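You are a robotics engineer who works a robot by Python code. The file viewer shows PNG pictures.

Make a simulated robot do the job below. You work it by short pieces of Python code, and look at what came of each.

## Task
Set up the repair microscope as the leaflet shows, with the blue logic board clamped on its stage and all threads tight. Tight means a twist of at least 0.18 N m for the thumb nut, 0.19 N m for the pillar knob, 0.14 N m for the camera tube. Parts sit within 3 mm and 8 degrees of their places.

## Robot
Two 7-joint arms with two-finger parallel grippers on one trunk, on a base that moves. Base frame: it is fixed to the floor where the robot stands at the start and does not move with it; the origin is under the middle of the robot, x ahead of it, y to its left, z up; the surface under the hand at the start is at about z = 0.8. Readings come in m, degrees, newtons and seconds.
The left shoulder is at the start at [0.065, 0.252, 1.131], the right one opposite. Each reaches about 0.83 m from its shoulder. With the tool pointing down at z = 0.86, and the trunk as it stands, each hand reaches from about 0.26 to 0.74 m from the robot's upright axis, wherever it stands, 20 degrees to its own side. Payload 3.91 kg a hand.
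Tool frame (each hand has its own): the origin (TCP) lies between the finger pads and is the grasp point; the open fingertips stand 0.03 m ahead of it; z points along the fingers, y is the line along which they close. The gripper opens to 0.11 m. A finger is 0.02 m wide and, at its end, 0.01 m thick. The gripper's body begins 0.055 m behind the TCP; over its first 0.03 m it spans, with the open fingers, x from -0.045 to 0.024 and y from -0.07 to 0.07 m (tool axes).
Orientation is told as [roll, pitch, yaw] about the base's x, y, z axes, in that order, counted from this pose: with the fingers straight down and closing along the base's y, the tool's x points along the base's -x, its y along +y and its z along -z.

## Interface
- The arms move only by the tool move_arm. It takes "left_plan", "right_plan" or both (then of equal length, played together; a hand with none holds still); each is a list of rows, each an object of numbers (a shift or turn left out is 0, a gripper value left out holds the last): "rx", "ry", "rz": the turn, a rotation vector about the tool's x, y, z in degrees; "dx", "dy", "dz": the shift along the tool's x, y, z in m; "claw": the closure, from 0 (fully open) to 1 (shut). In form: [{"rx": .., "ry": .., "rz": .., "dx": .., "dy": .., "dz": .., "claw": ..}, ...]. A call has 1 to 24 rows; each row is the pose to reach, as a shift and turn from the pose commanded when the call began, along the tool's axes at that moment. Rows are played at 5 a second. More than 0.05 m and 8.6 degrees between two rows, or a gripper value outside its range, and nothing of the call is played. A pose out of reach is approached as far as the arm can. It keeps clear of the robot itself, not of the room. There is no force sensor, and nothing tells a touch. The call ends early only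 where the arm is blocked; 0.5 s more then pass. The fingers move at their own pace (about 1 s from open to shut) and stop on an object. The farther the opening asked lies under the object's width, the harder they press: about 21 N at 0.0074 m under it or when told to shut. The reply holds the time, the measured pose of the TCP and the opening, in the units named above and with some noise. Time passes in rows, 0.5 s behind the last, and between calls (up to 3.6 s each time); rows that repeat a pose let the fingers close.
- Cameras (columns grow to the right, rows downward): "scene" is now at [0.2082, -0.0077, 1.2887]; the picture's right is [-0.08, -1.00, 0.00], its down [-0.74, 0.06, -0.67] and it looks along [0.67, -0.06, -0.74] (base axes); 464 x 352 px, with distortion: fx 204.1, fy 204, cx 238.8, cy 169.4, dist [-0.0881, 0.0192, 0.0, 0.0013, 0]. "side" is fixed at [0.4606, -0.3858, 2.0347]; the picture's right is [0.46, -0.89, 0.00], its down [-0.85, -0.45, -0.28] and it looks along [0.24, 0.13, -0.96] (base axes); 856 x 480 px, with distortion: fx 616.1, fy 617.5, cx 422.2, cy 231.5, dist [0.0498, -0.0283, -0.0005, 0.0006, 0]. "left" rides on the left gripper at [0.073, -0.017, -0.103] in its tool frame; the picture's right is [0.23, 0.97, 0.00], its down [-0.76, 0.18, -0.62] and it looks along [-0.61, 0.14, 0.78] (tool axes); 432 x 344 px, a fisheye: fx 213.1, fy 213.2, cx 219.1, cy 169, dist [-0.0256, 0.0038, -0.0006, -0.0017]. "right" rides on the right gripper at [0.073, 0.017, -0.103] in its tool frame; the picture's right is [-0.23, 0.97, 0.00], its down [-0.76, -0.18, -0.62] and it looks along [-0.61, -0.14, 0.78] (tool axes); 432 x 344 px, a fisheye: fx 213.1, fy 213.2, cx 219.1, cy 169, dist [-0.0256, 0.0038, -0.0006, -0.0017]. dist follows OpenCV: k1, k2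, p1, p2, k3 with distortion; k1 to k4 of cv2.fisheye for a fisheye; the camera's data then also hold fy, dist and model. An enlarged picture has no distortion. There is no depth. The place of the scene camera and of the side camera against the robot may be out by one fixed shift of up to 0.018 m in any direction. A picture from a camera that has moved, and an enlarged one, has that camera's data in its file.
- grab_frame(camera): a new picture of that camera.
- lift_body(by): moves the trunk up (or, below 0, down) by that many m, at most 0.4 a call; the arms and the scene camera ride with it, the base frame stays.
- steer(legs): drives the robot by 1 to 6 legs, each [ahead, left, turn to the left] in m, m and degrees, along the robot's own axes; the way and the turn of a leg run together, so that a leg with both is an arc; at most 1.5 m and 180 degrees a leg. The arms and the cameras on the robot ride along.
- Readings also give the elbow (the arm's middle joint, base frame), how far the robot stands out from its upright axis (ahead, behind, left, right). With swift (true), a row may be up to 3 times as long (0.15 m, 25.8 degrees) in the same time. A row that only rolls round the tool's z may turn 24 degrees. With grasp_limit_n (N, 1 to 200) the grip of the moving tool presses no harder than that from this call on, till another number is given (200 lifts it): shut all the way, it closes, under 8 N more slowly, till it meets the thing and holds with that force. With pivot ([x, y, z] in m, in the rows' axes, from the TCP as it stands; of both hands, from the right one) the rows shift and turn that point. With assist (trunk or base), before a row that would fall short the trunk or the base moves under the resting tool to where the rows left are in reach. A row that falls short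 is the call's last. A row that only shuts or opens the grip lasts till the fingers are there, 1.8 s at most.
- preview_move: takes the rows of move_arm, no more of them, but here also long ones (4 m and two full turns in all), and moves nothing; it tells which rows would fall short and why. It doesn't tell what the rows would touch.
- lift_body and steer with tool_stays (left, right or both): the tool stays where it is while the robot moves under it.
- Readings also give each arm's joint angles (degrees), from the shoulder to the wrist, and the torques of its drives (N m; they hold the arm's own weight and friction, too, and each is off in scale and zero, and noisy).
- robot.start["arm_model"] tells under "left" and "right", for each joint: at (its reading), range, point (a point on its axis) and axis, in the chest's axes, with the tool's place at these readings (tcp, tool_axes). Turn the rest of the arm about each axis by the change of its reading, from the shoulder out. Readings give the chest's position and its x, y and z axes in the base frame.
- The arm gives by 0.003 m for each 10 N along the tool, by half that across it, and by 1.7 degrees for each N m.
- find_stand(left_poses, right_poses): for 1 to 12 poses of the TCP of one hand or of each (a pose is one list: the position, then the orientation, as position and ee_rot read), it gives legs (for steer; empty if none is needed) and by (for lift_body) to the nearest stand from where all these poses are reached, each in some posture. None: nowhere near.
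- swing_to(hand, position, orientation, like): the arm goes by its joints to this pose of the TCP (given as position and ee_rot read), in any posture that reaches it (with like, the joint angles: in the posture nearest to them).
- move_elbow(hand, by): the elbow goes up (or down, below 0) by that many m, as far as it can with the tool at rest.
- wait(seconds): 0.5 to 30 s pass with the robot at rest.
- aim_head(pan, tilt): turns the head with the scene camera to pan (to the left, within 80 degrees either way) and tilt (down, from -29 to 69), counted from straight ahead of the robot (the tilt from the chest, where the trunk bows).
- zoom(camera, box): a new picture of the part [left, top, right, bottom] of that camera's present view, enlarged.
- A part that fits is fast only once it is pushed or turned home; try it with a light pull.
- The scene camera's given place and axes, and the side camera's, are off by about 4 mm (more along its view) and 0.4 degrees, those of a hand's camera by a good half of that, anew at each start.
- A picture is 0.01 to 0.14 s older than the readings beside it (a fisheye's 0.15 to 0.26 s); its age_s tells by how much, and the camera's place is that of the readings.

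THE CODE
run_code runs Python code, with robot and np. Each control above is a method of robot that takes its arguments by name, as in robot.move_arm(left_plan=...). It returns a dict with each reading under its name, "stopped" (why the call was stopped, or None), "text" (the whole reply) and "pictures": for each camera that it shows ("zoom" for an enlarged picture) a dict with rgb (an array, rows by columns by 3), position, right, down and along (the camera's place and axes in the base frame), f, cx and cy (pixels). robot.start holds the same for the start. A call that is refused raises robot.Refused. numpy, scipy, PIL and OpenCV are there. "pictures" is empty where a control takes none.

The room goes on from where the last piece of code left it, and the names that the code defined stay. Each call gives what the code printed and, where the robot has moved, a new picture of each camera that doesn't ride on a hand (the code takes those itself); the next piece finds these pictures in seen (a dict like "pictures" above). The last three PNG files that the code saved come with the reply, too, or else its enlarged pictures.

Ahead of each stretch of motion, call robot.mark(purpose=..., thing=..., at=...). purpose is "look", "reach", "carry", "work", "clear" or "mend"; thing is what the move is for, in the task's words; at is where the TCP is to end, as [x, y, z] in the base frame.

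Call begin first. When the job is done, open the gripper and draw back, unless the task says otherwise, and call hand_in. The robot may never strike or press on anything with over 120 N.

Request:
begin()

```text
The code runs in /workdir/runs/start0.
time: 0.0
left_position: [0.6284, 0.253, 0.923]
left_ee_rot: [0.0, 0.0, 0.0]
left_width: 0.1099
left_joint angles: [89.2, -19.6, 34.1, 67.6, -43.6, -115.1, -23.5]
left_joint torques: [16.97, -1.67, -4.55, 4.54, 0.28, 0.21, 0.12]
left_elbow: [0.3584, 0.1548, 1.003]
right_position: [0.4182, -0.1099, 1.1205]
right_ee_rot: [0.1, 0.1, -0.1]
right_width: 0.1101
right_joint angles: [123.8, 28.1, -65.4, 109.1, -74.4, 113.8, -94.3]
right_joint torques: [16.16, -0.88, 6.33, 2.2, -0.06, 0.04, -0.02]
right_elbow: [0.3691, -0.3852, 1.1786]
trunk travel left (down, up): [-0.395, 0.12]
robot x, y, heading: [-0.0019, 0.0002, -0.1]
stands out: [0.68, 0.293, 0.322, 0.456]
chest position: [0.0479, -0.0004, 1.1402]
chest axes: [[0.8887, 0.0, -0.4586], [0.0, 1.0, 0.0], [0.4586, 0.0, 0.8887]]
head pan, tilt: [-4.8, 47.6]
at 0 s; pictures: scene, side
```

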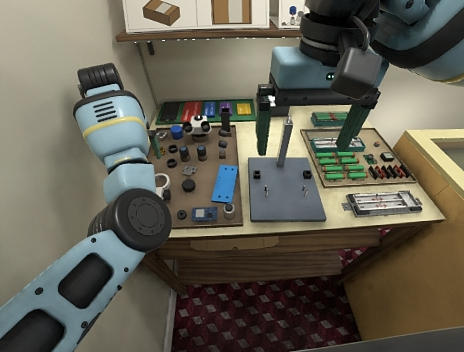

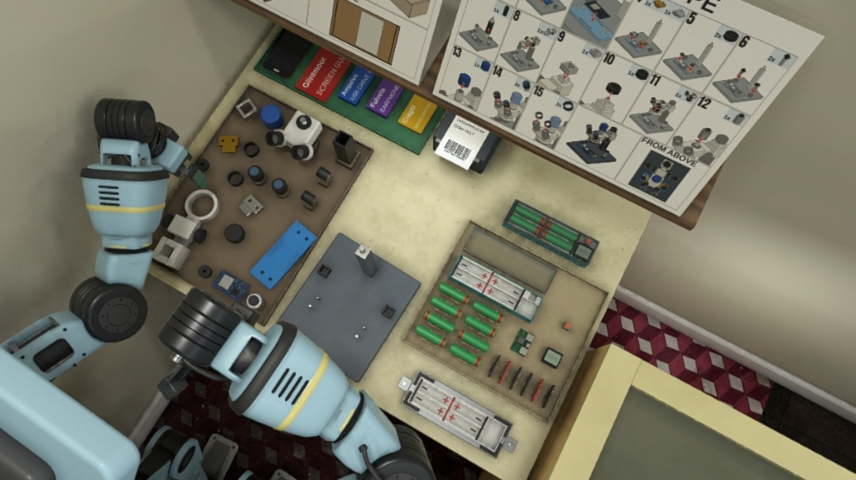

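```python
from PIL import Image
import json
print(robot.start.keys())
print(robot.start['arm_model'])
def save(p,name,scale=1):
    im=Image.fromarray(p['rgb'])
    if scale!=1: im=im.resize((int(im.width*scale),int(im.height*scale)),Image.LANCZOS)
    im.save(name)
r=robot.zoom(camera='side',box=[430,0,830,225])
print(r['text'])
p=r['pictures']['zoom'];print({k:v for k,v in p.items() if k!='rgb'},p['rgb'].shape)
save(p,'a.png')
r=robot.zoom(camera='side',box=[140,70,420,340]);save(r['pictures']['zoom'],'b.png')
```

```text
dict_keys(['stopped', 'text', 'time', 'left_position', 'left_ee_rot', 'left_width', 'left_joint angles', 'left_joint torques', 'left_elbow', 'right_position', 'right_ee_rot', 'right_width', 'right_joint angles', 'right_joint torques', 'right_elbow', 'trunk travel left (down, up)', 'robot x, y, heading', 'stands out', 'chest position', 'chest axes', 'head pan, tilt', 'pictures', 'arm_model'])
{'left': {'at': [89.18, -19.55, 34.08, 67.61, -43.64, -115.13, -23.49], 'range': [[-66.0, 170.0], [-23.0, 147.0], [-147.0, 147.0], [2.0, 144.0], [-164.0, 164.0], [-115.0, 115.0], [-172.0, 172.0]], 'point': [[0.02, 0.182, 0.0], [0.02, 0.252, 0.0], [0.1141, 0.2186, -0.0014], [0.3396, 0.1565, 0.0202], [0.4168, 0.1766, 0.085], [0.5303, 0.252, 0.2433], [0.5555, 0.252, 0.1944]], 'axis': [[0.0, -1.0, 0.0], [0.0144, 0.0, 0.9999], [-0.9422, 0.3347, 0.0136], [-0.2691, -0.7805, 0.5643], [-0.5433, -0.3608, -0.7581], [0.3542, -0.9172, 0.1827], [-0.4584, 0.0, 0.8887]], 'slides': [False, False, False, False, False, False, False], 'tcp': [0.6174, 0.252, 0.0745], 'tool_axes': [[-0.8887, 0.0001, -0.4584], [0.0001, 1.0, 0.0], [0.4584, 0.0, -0.8887]]}, 'right': {'at': [123.81, 28.06, -65.4, 109.11, -74.38, 113.78, -94.3], 'range': [[-66.0, 170.0], [-23.0, 147.0], [-147.0, 147.0], [2.0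, 144.0], [-164.0, 164.0], [-115.0, 115.0], [-172.0, 172.0]], 'point': [[0.02, -0.182, 0.0], [0.02, -0.252, 0.0], [0.0932, -0.299, 0.049], [0.2677, -0.3845, 0.1809], [0.2776, -0.3002, 0.239], [0.2519, -0.1097, 0.3207], [0.2771, -0.1097, 0.2718]], 'axis': [[0.0, -1.0, 0.0], [0.5565, 0.0, -0.8309], [0.7332, -0.4704, 0.4911], [-0.6687, -0.3673, 0.6465], [-0.1231, 0.9122, 0.3909], [-0.8863, 0.0761, -0.4568], [0.4582, 0.0007, -0.8888]], 'slides': [False, False, False, False, False, False, False], 'tcp': [0.339, -0.1096, 0.1518], 'tool_axes': [[-0.8888, 0.0012, -0.4582], [0.0008, 1.0, 0.0012], [0.4582, 0.0007, -0.8888]]}}
2.15 times; it has an f, cx and cy of its own
{'position': array([ 0.4606, -0.3858,  2.0347]), 'right': array([ 0.463 , -0.8864,  0.    ]), 'down': array([-0.852 , -0.445 , -0.2759]), 'along': array([ 0.2446,  0.1277, -0.9612]), 'f': 1322.9, 'cx': -10.7, 'cy': 492.4, 'age_s': 0.063} (479, 856, 3)
at 0 s; pictures: a.png, b.png
```

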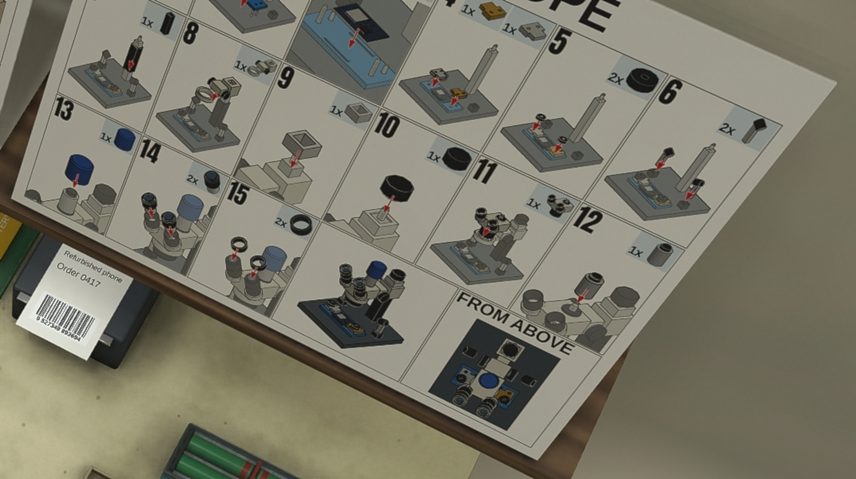

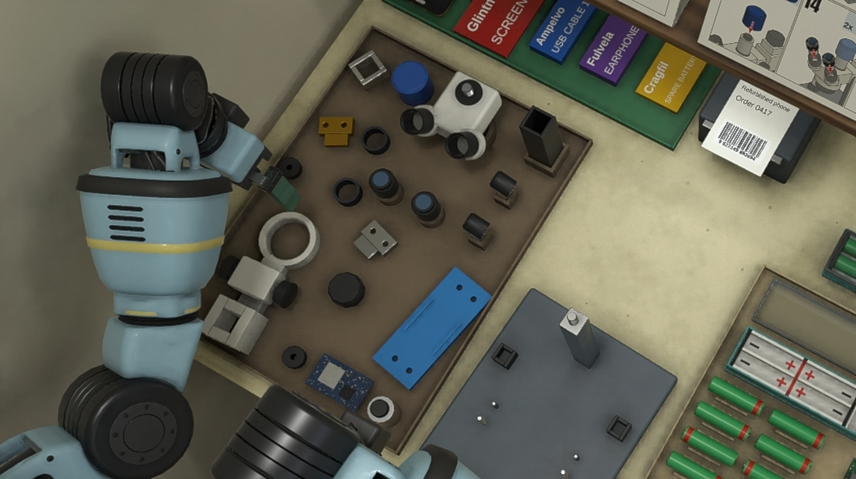

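```python
def Z(cam,box,name,scale=1):
    r=robot.zoom(camera=cam,box=box); p=r['pictures']['zoom']; save(p,name,scale); return p
Z('side',[450,0,610,90],'a.png')
Z('side',[550,0,710,90],'b.png')
Z('side',[650,15,810,125],'c.png')
```

```text
at 0 s; pictures: a.png, b.png, c.png
```

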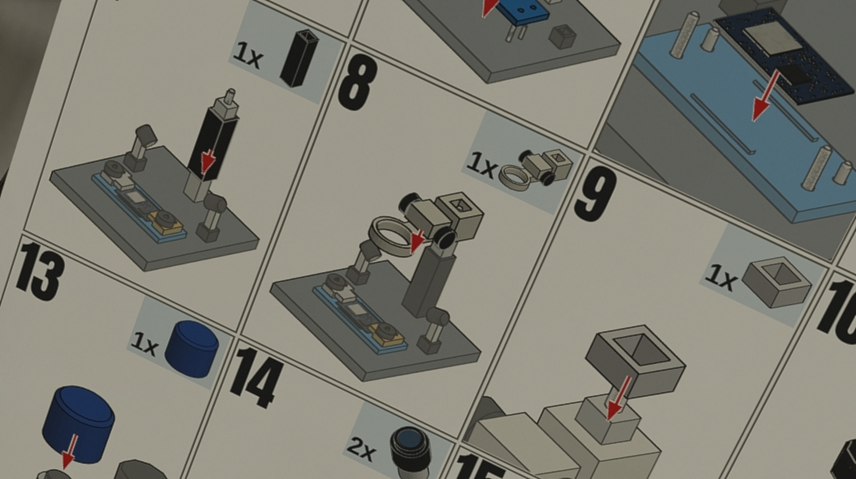

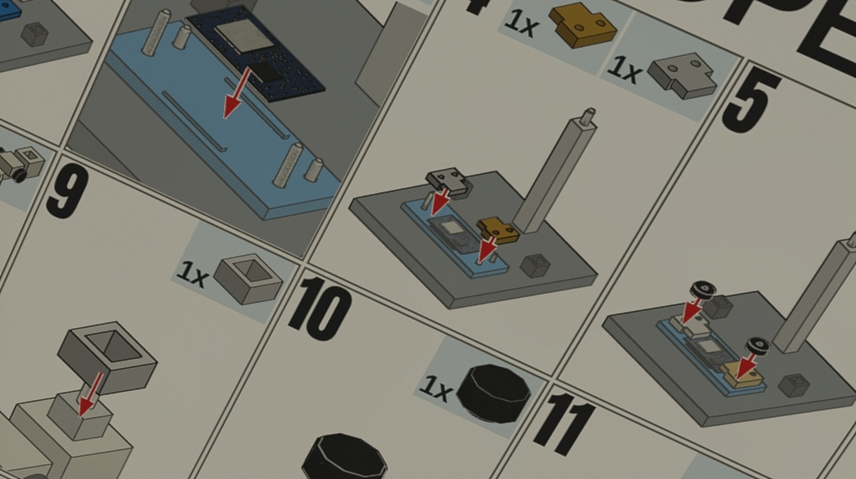

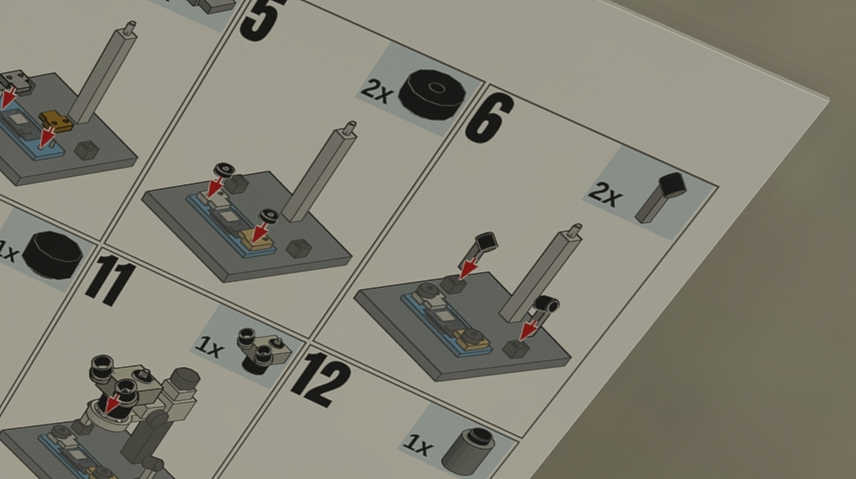

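```python
Z('side',[430,40,590,150],'a.png')
Z('side',[530,55,690,175],'b.png')
Z('side',[610,90,760,220],'c.png')
```

```text
at 0 s; pictures: a.png, b.png, c.png
```

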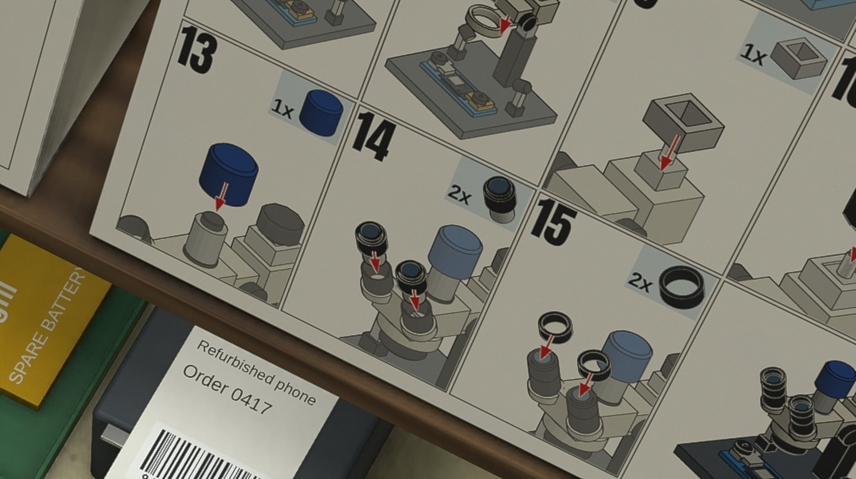

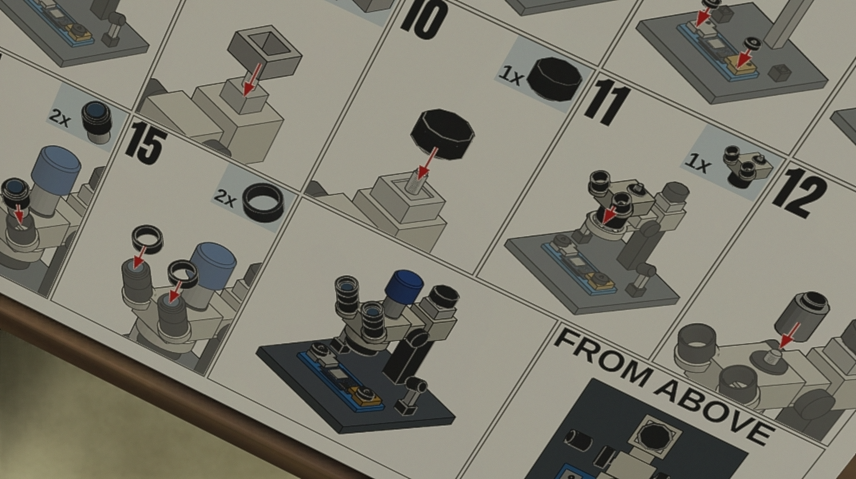

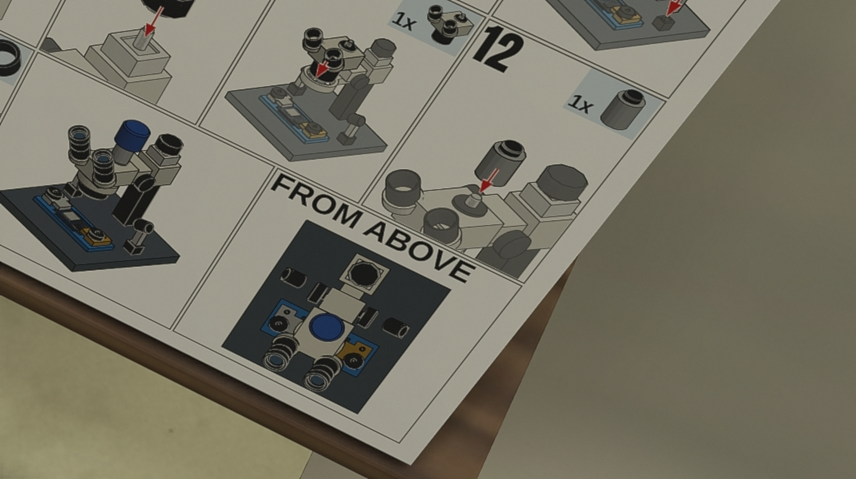

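```python
def G(cam,name=None,scale=2):
    r=robot.grab_frame(camera=cam); p=r['pictures'][cam]
    if name: save(p,name,scale)
    return p
pl0=G('left','a.png'); pr0=G('right','b.png'); ps0=G('scene','c.png'); pside0=G('side')
print({k:v for k,v in pl0.items() if k!='rgb'})
print({k:v for k,v in ps0.items() if k!='rgb'})
```

```text
{'position': array([0.5557, 0.2352, 1.0242]), 'right': array([-0.2264,  0.9741,  0.001 ]), 'down': array([0.7622, 0.1765, 0.6228]), 'along': array([ 0.6064,  0.1418, -0.7825]), 'f': 213.1, 'cx': 219.1, 'cy': 169.0, 'fy': 213.2, 'dist': array([-0.0256,  0.0038, -0.0006, -0.0017]), 'model': 'fisheye', 'age_s': 0.176}
{'position': array([ 0.2082, -0.0077,  1.2887]), 'right': array([-0.0834, -0.9965,  0.    ]), 'down': array([-0.7357,  0.0616, -0.6745]), 'along': array([ 0.6722, -0.0563, -0.7382]), 'f': 204.1, 'cx': 238.8, 'cy': 169.4, 'fy': 204.0, 'dist': array([-0.0881,  0.0192,  0.    ,  0.0013,  0.    ]), 'model': 'radial', 'age_s': 0.051}
at 0 s; pictures: a.png, b.png, c.png
```

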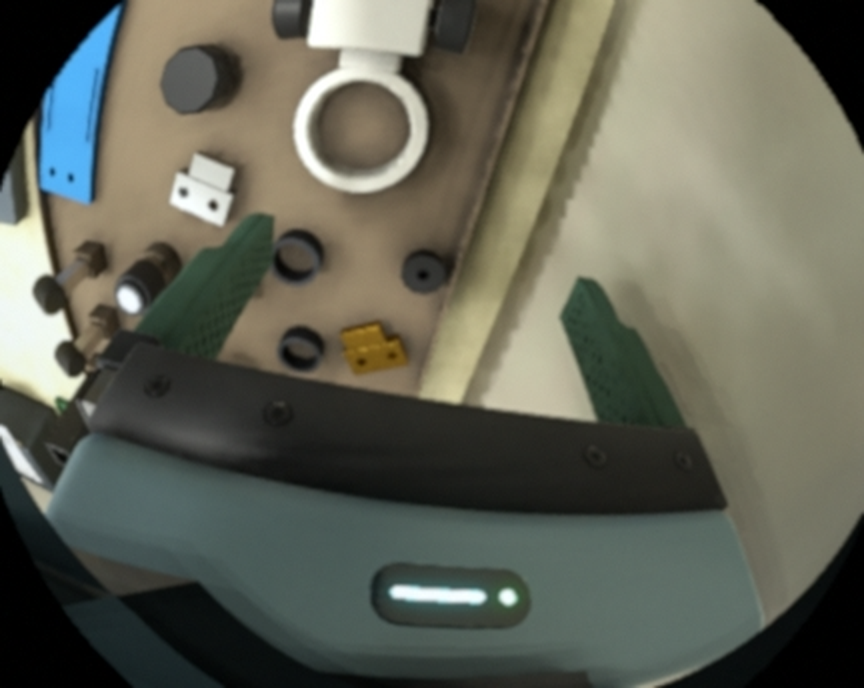

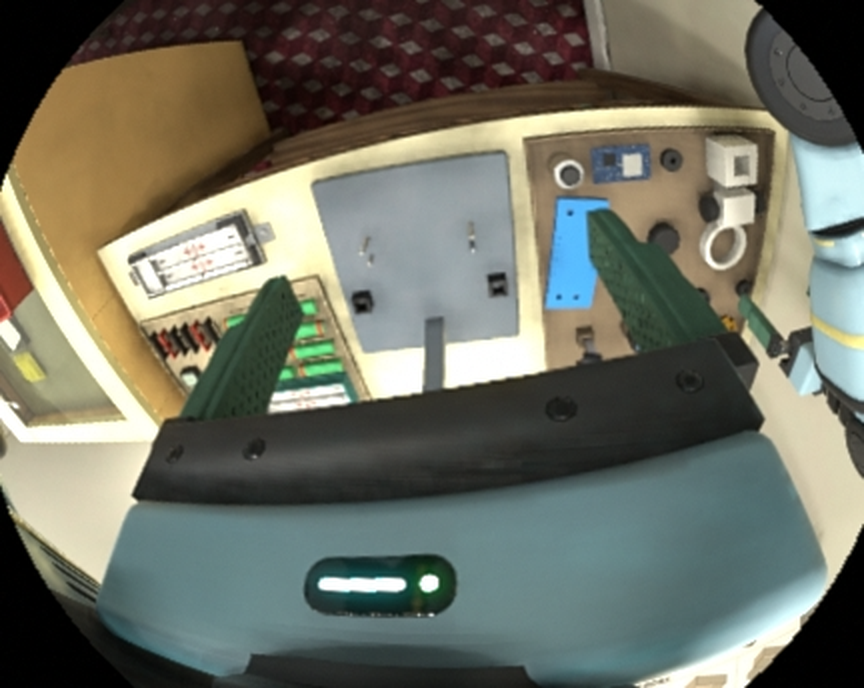

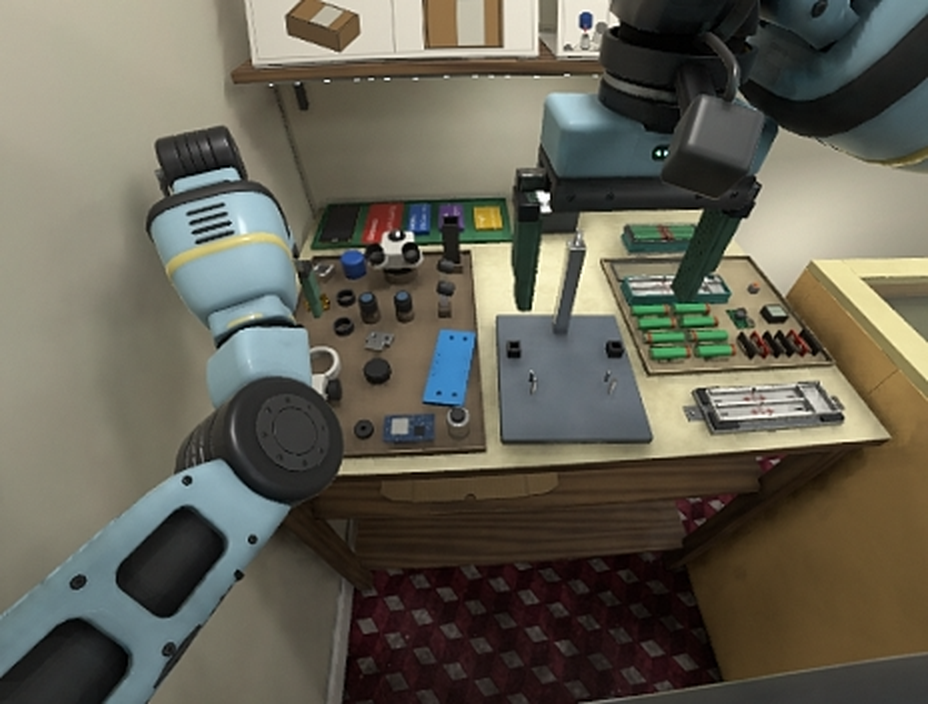

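```python
import pickle, os
P={}
P['sc_a']=Z('scene',[150,105,245,177],'a.png',2)
P['sc_b']=Z('scene',[150,160,245,232],'b.png',2)
P['sc_c']=Z('scene',[230,110,350,230],'c.png',2)
print(P['sc_a']['rgb'].shape,P['sc_a']['f'])
```

```text
(354, 464, 3) 972.3
at 0 s; pictures: a.png, b.png, c.png
```

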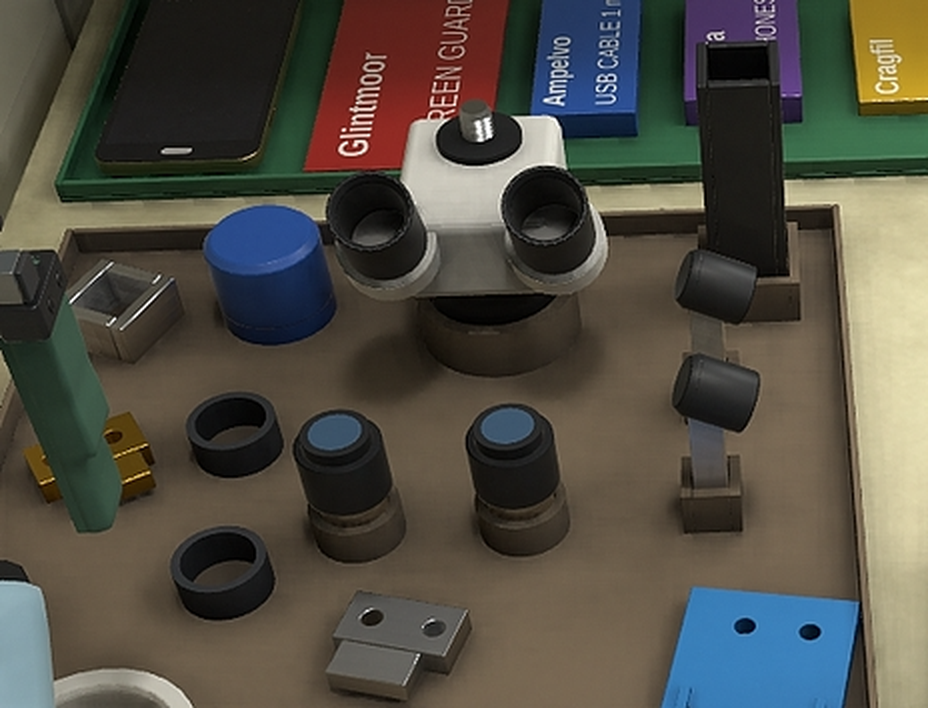

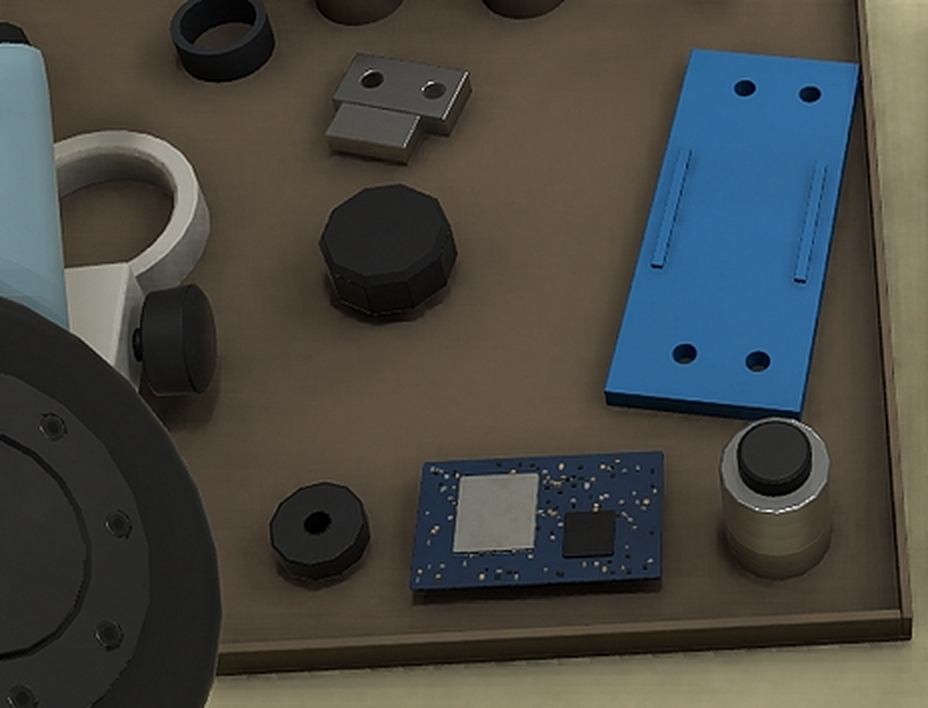

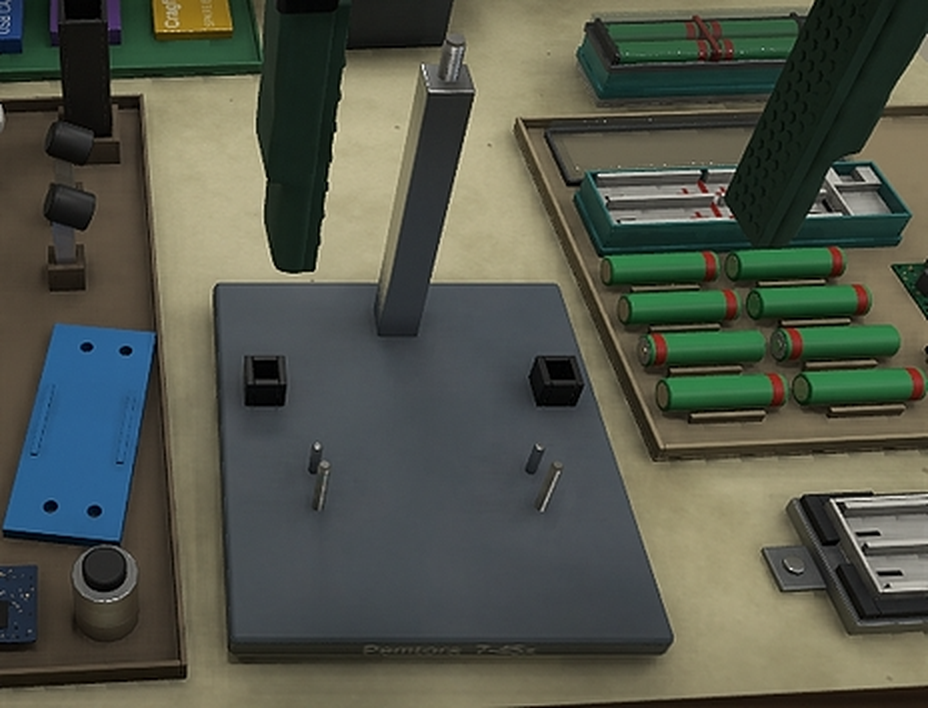

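```python
P['sd_a']=Z('side',[210,90,370,180],'a.png',1.5)
P['sd_b']=Z('side',[145,150,325,275],'b.png',1.5)
P['sd_c']=Z('side',[185,215,345,320],'c.png',1.5)
P['sd_d']=Z('side',[275,225,430,385],'d.png',1.5)
os.remove('d.png')
```

```text
at 0 s; pictures: a.png, b.png, c.png
```

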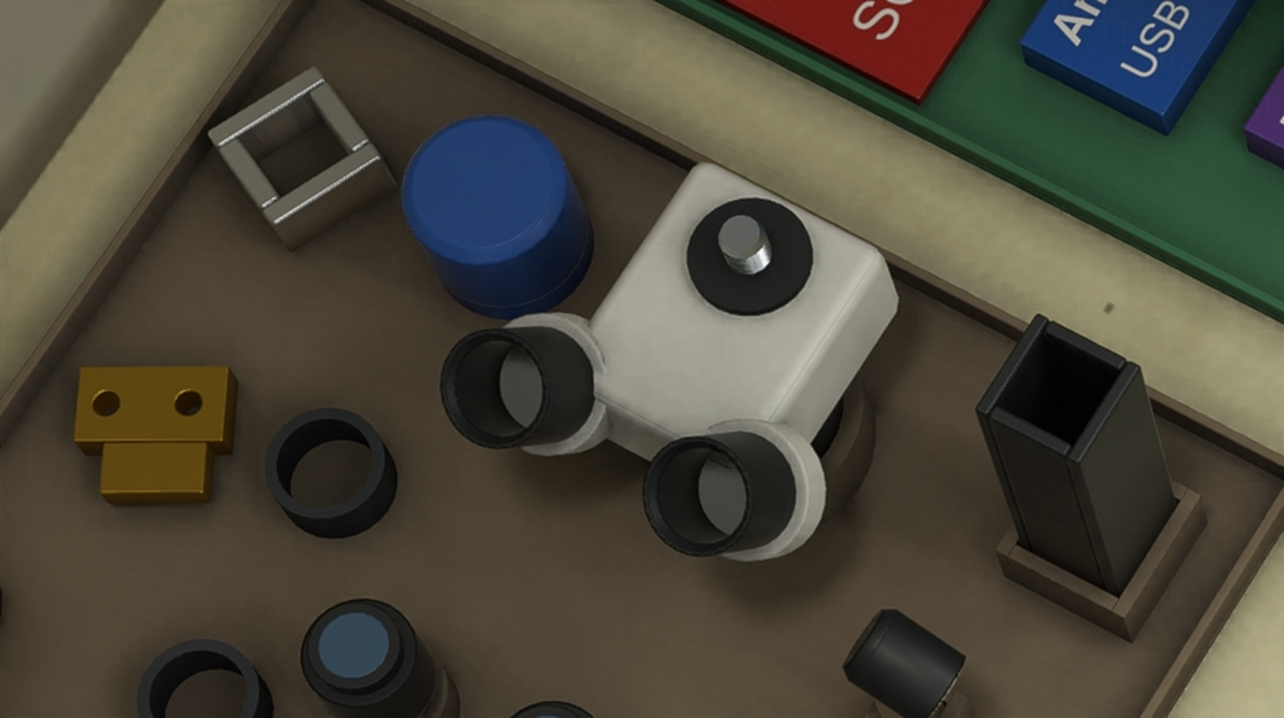

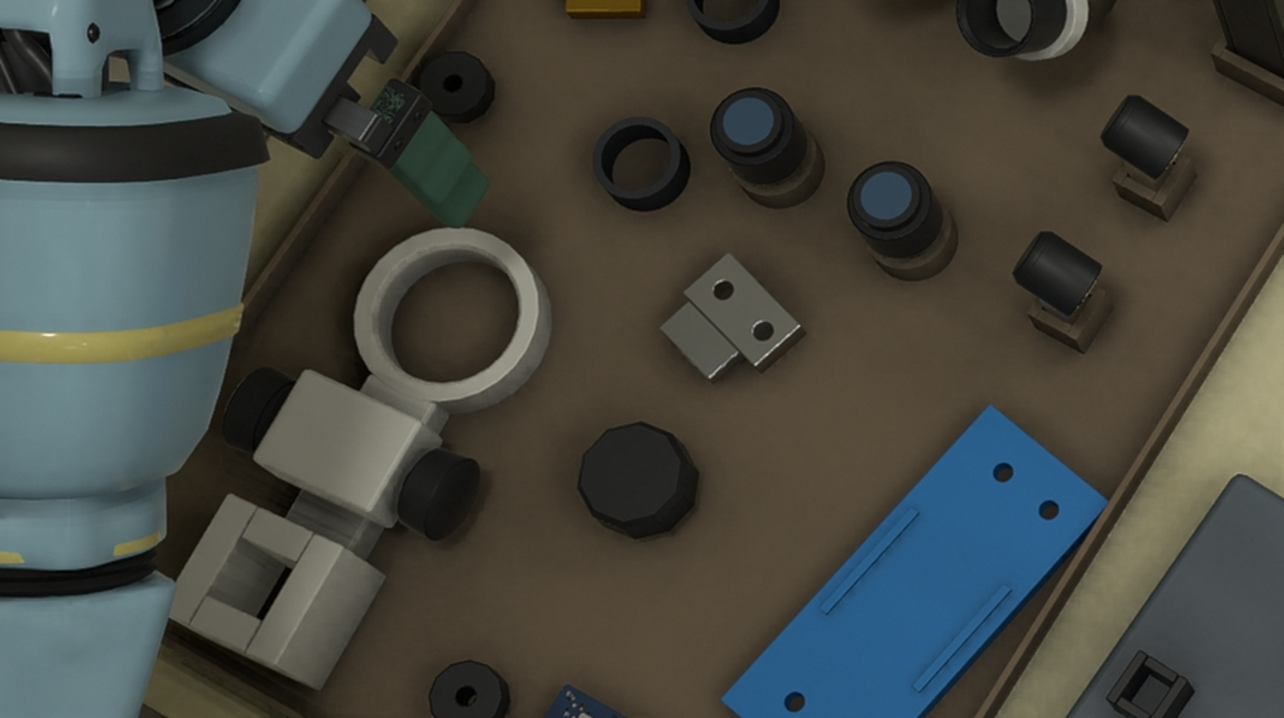

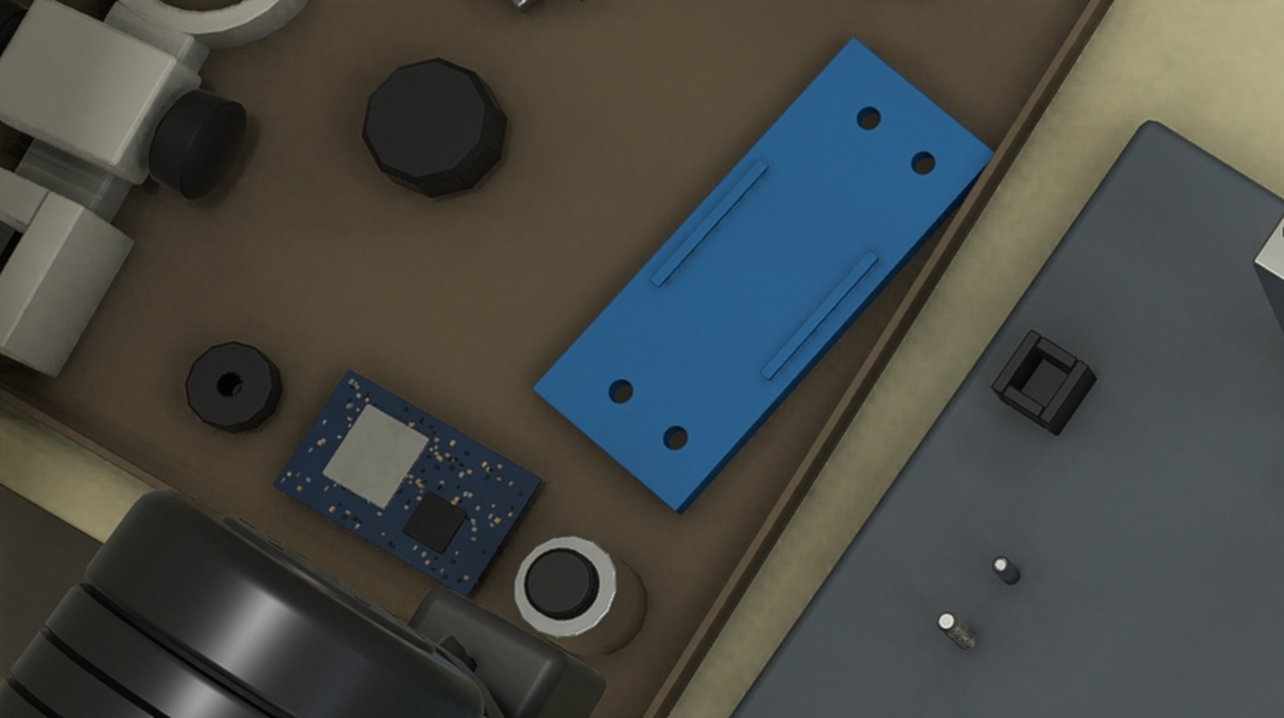

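```python
P['r_a']=Z('right',[150,65,270,185],'a.png',2)
P['r_b']=Z('right',[265,55,385,165],'b.png',2)
P['l_a']=Z('left',[10,0,240,200],'c.png',2)
for k in ['r_a','r_b','l_a']: print({kk:v for kk,v in P[k].items() if kk!='rgb'},P[k]['rgb'].shape)
```

```text
{'position': array([ 0.3446, -0.0924,  1.2223]), 'right': array([2.283e-01, 9.736e-01, 2.000e-04]), 'down': array([ 0.7621, -0.1789,  0.6222]), 'along': array([ 0.6058, -0.1419, -0.7829]), 'f': 675.4, 'cx': 250.8, 'cy': 378.1, 'age_s': 0.217} (432, 432, 3)
{'position': array([ 0.3446, -0.0924,  1.2223]), 'right': array([2.283e-01, 9.736e-01, 2.000e-04]), 'down': array([ 0.7621, -0.1789,  0.6222]), 'along': array([ 0.6058, -0.1419, -0.7829]), 'f': 443.6, 'cx': -97.3, 'cy': 401.8, 'age_s': 0.217} (432, 432, 3)
{'position': array([0.5557, 0.2352, 1.0242]), 'right': array([-0.2264,  0.9741,  0.001 ]), 'down': array([0.7622, 0.1765, 0.6228]), 'along': array([ 0.6064,  0.1418, -0.7825]), 'f': 181.3, 'cx': 388.7, 'cy': 388.7, 'age_s': 0.176} (432, 432, 3)
at 0 s; pictures: a.png, b.png, c.png
```

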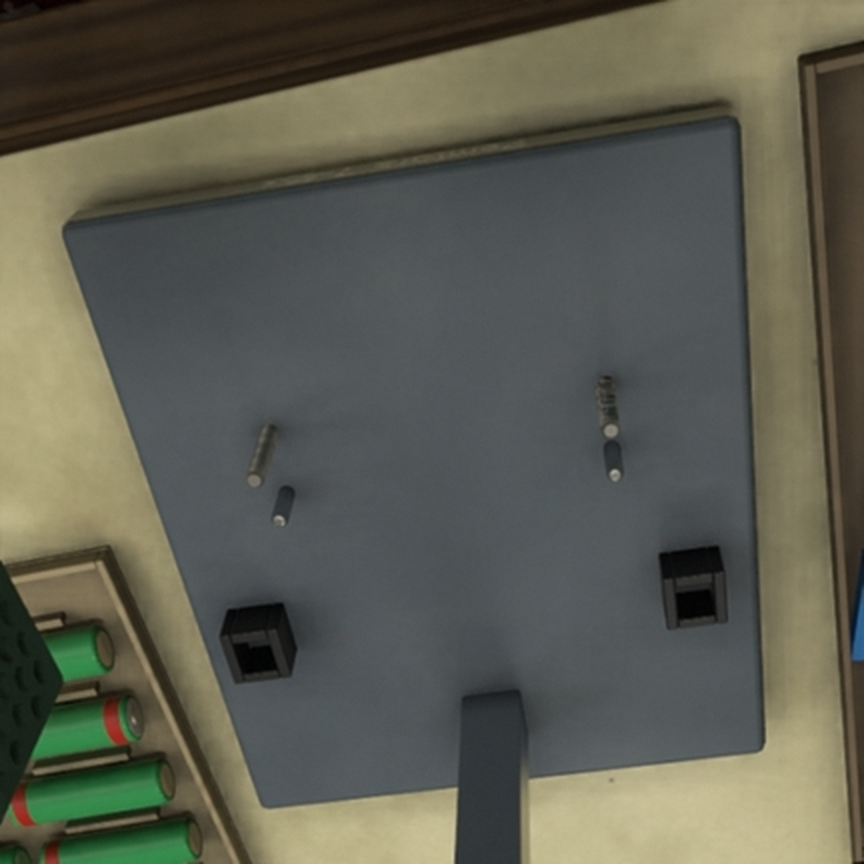

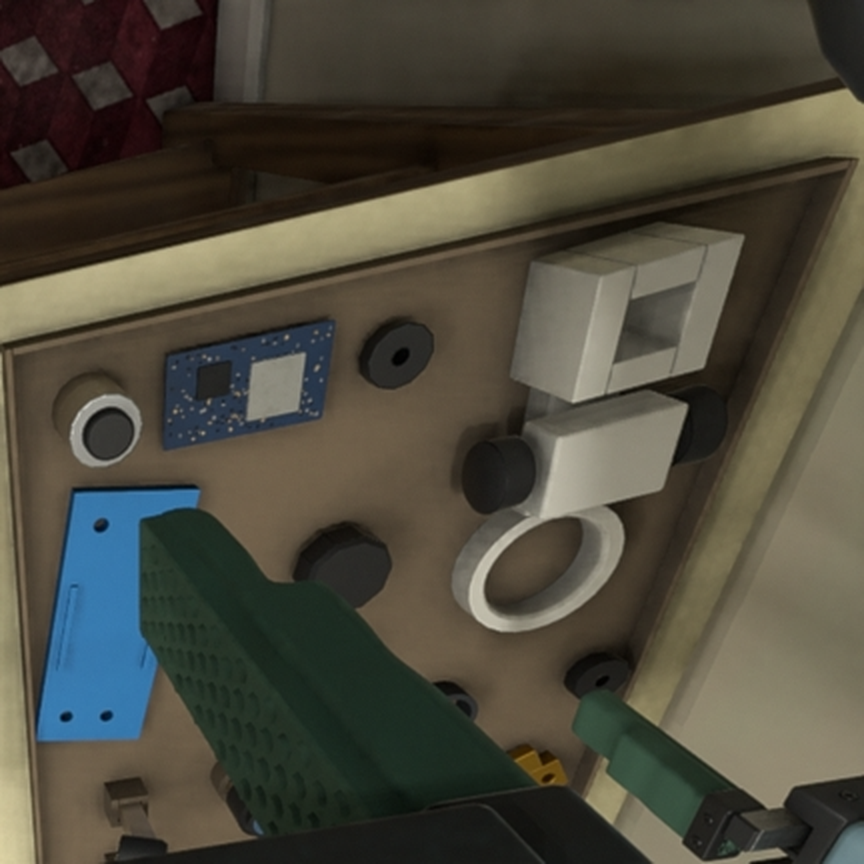

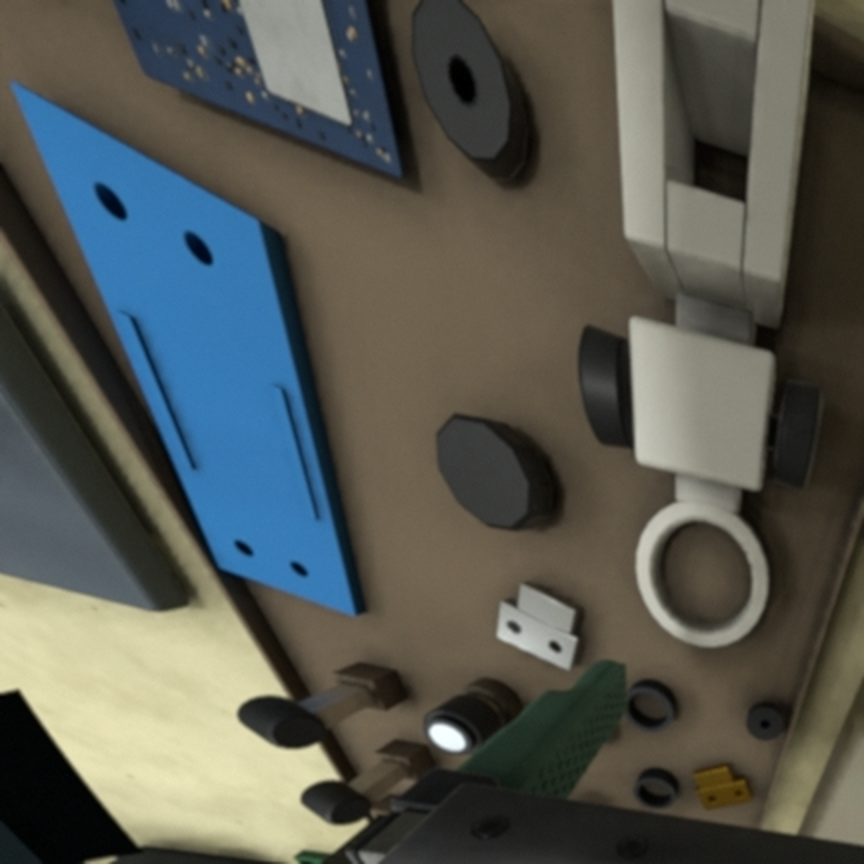

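```python
robot.mark(purpose='look',thing='leaflet',at=[0.6284,0.253,0.923])
r=robot.aim_head(pan=-4.8,tilt=22)
print(r['text'])
G('scene','a.png')
```

```text
time: 1.3
left_position: [0.6284, 0.253, 0.923]
left_ee_rot: [0.0, 0.0, 0.0]
left_width: 0.1099
left_joint angles: [89.2, -19.5, 34.1, 67.6, -43.6, -115.1, -23.5]
left_joint torques: [16.92, -1.65, -4.51, 4.48, 0.29, 0.22, 0.12]
left_elbow: [0.3584, 0.1548, 1.003]
right_position: [0.4182, -0.1098, 1.1205]
right_ee_rot: [0.1, 0.1, -0.1]
right_width: 0.1101
right_joint angles: [123.8, 28.1, -65.4, 109.1, -74.4, 113.8, -94.3]
right_joint torques: [16.13, -0.86, 6.32, 2.2, -0.07, 0.06, -0.04]
right_elbow: [0.3691, -0.3852, 1.1786]
trunk travel left (down, up): [-0.395, 0.12]
robot x, y, heading: [-0.0019, 0.0002, -0.1]
stands out: [0.68, 0.293, 0.322, 0.456]
chest position: [0.0479, -0.0004, 1.1402]
chest axes: [[0.8887, 0.0, -0.4586], [0.0, 1.0, 0.0], [0.4586, 0.0, 0.8887]]
head pan, tilt: [-4.8, 22.0]
at 1 s; pictures: scene, side, a.png
```

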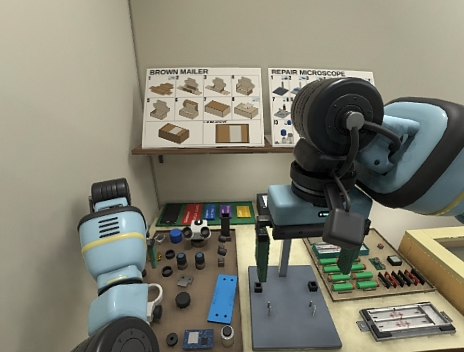

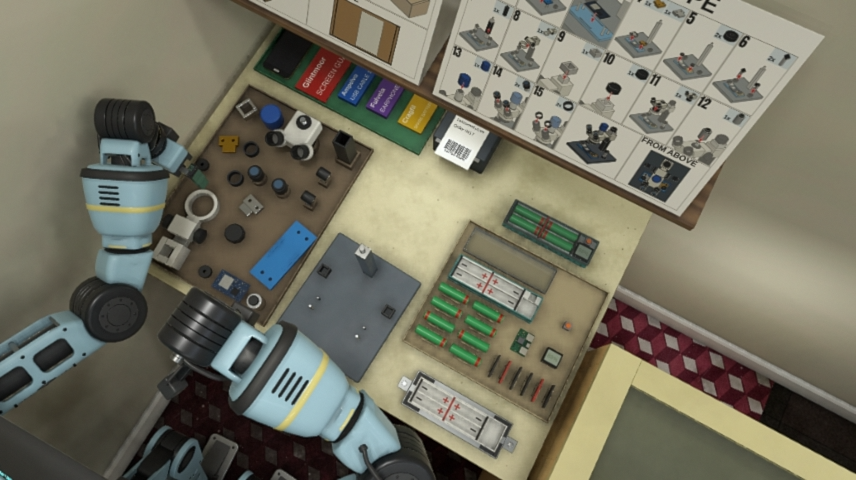

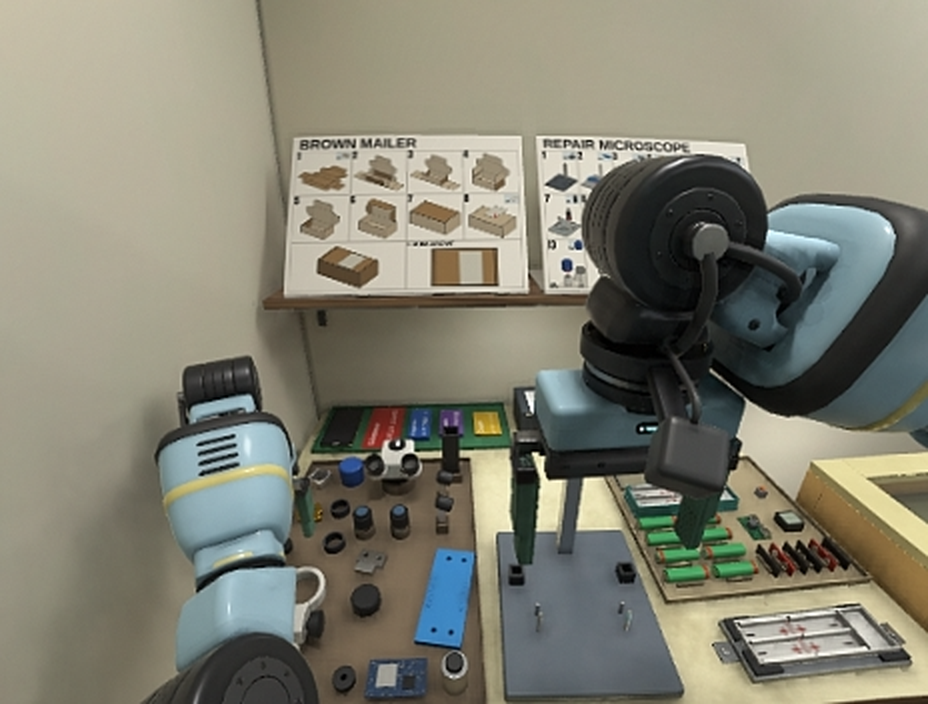

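```python
Z('scene',[266,66,326,111],'a.png',2.5)
Z('side',[520,0,640,60],'b.png',1.5)
save(P['sd_d'],'c.png',1.5)
```

```text
at 1 s; pictures: a.png, b.png, c.png
```

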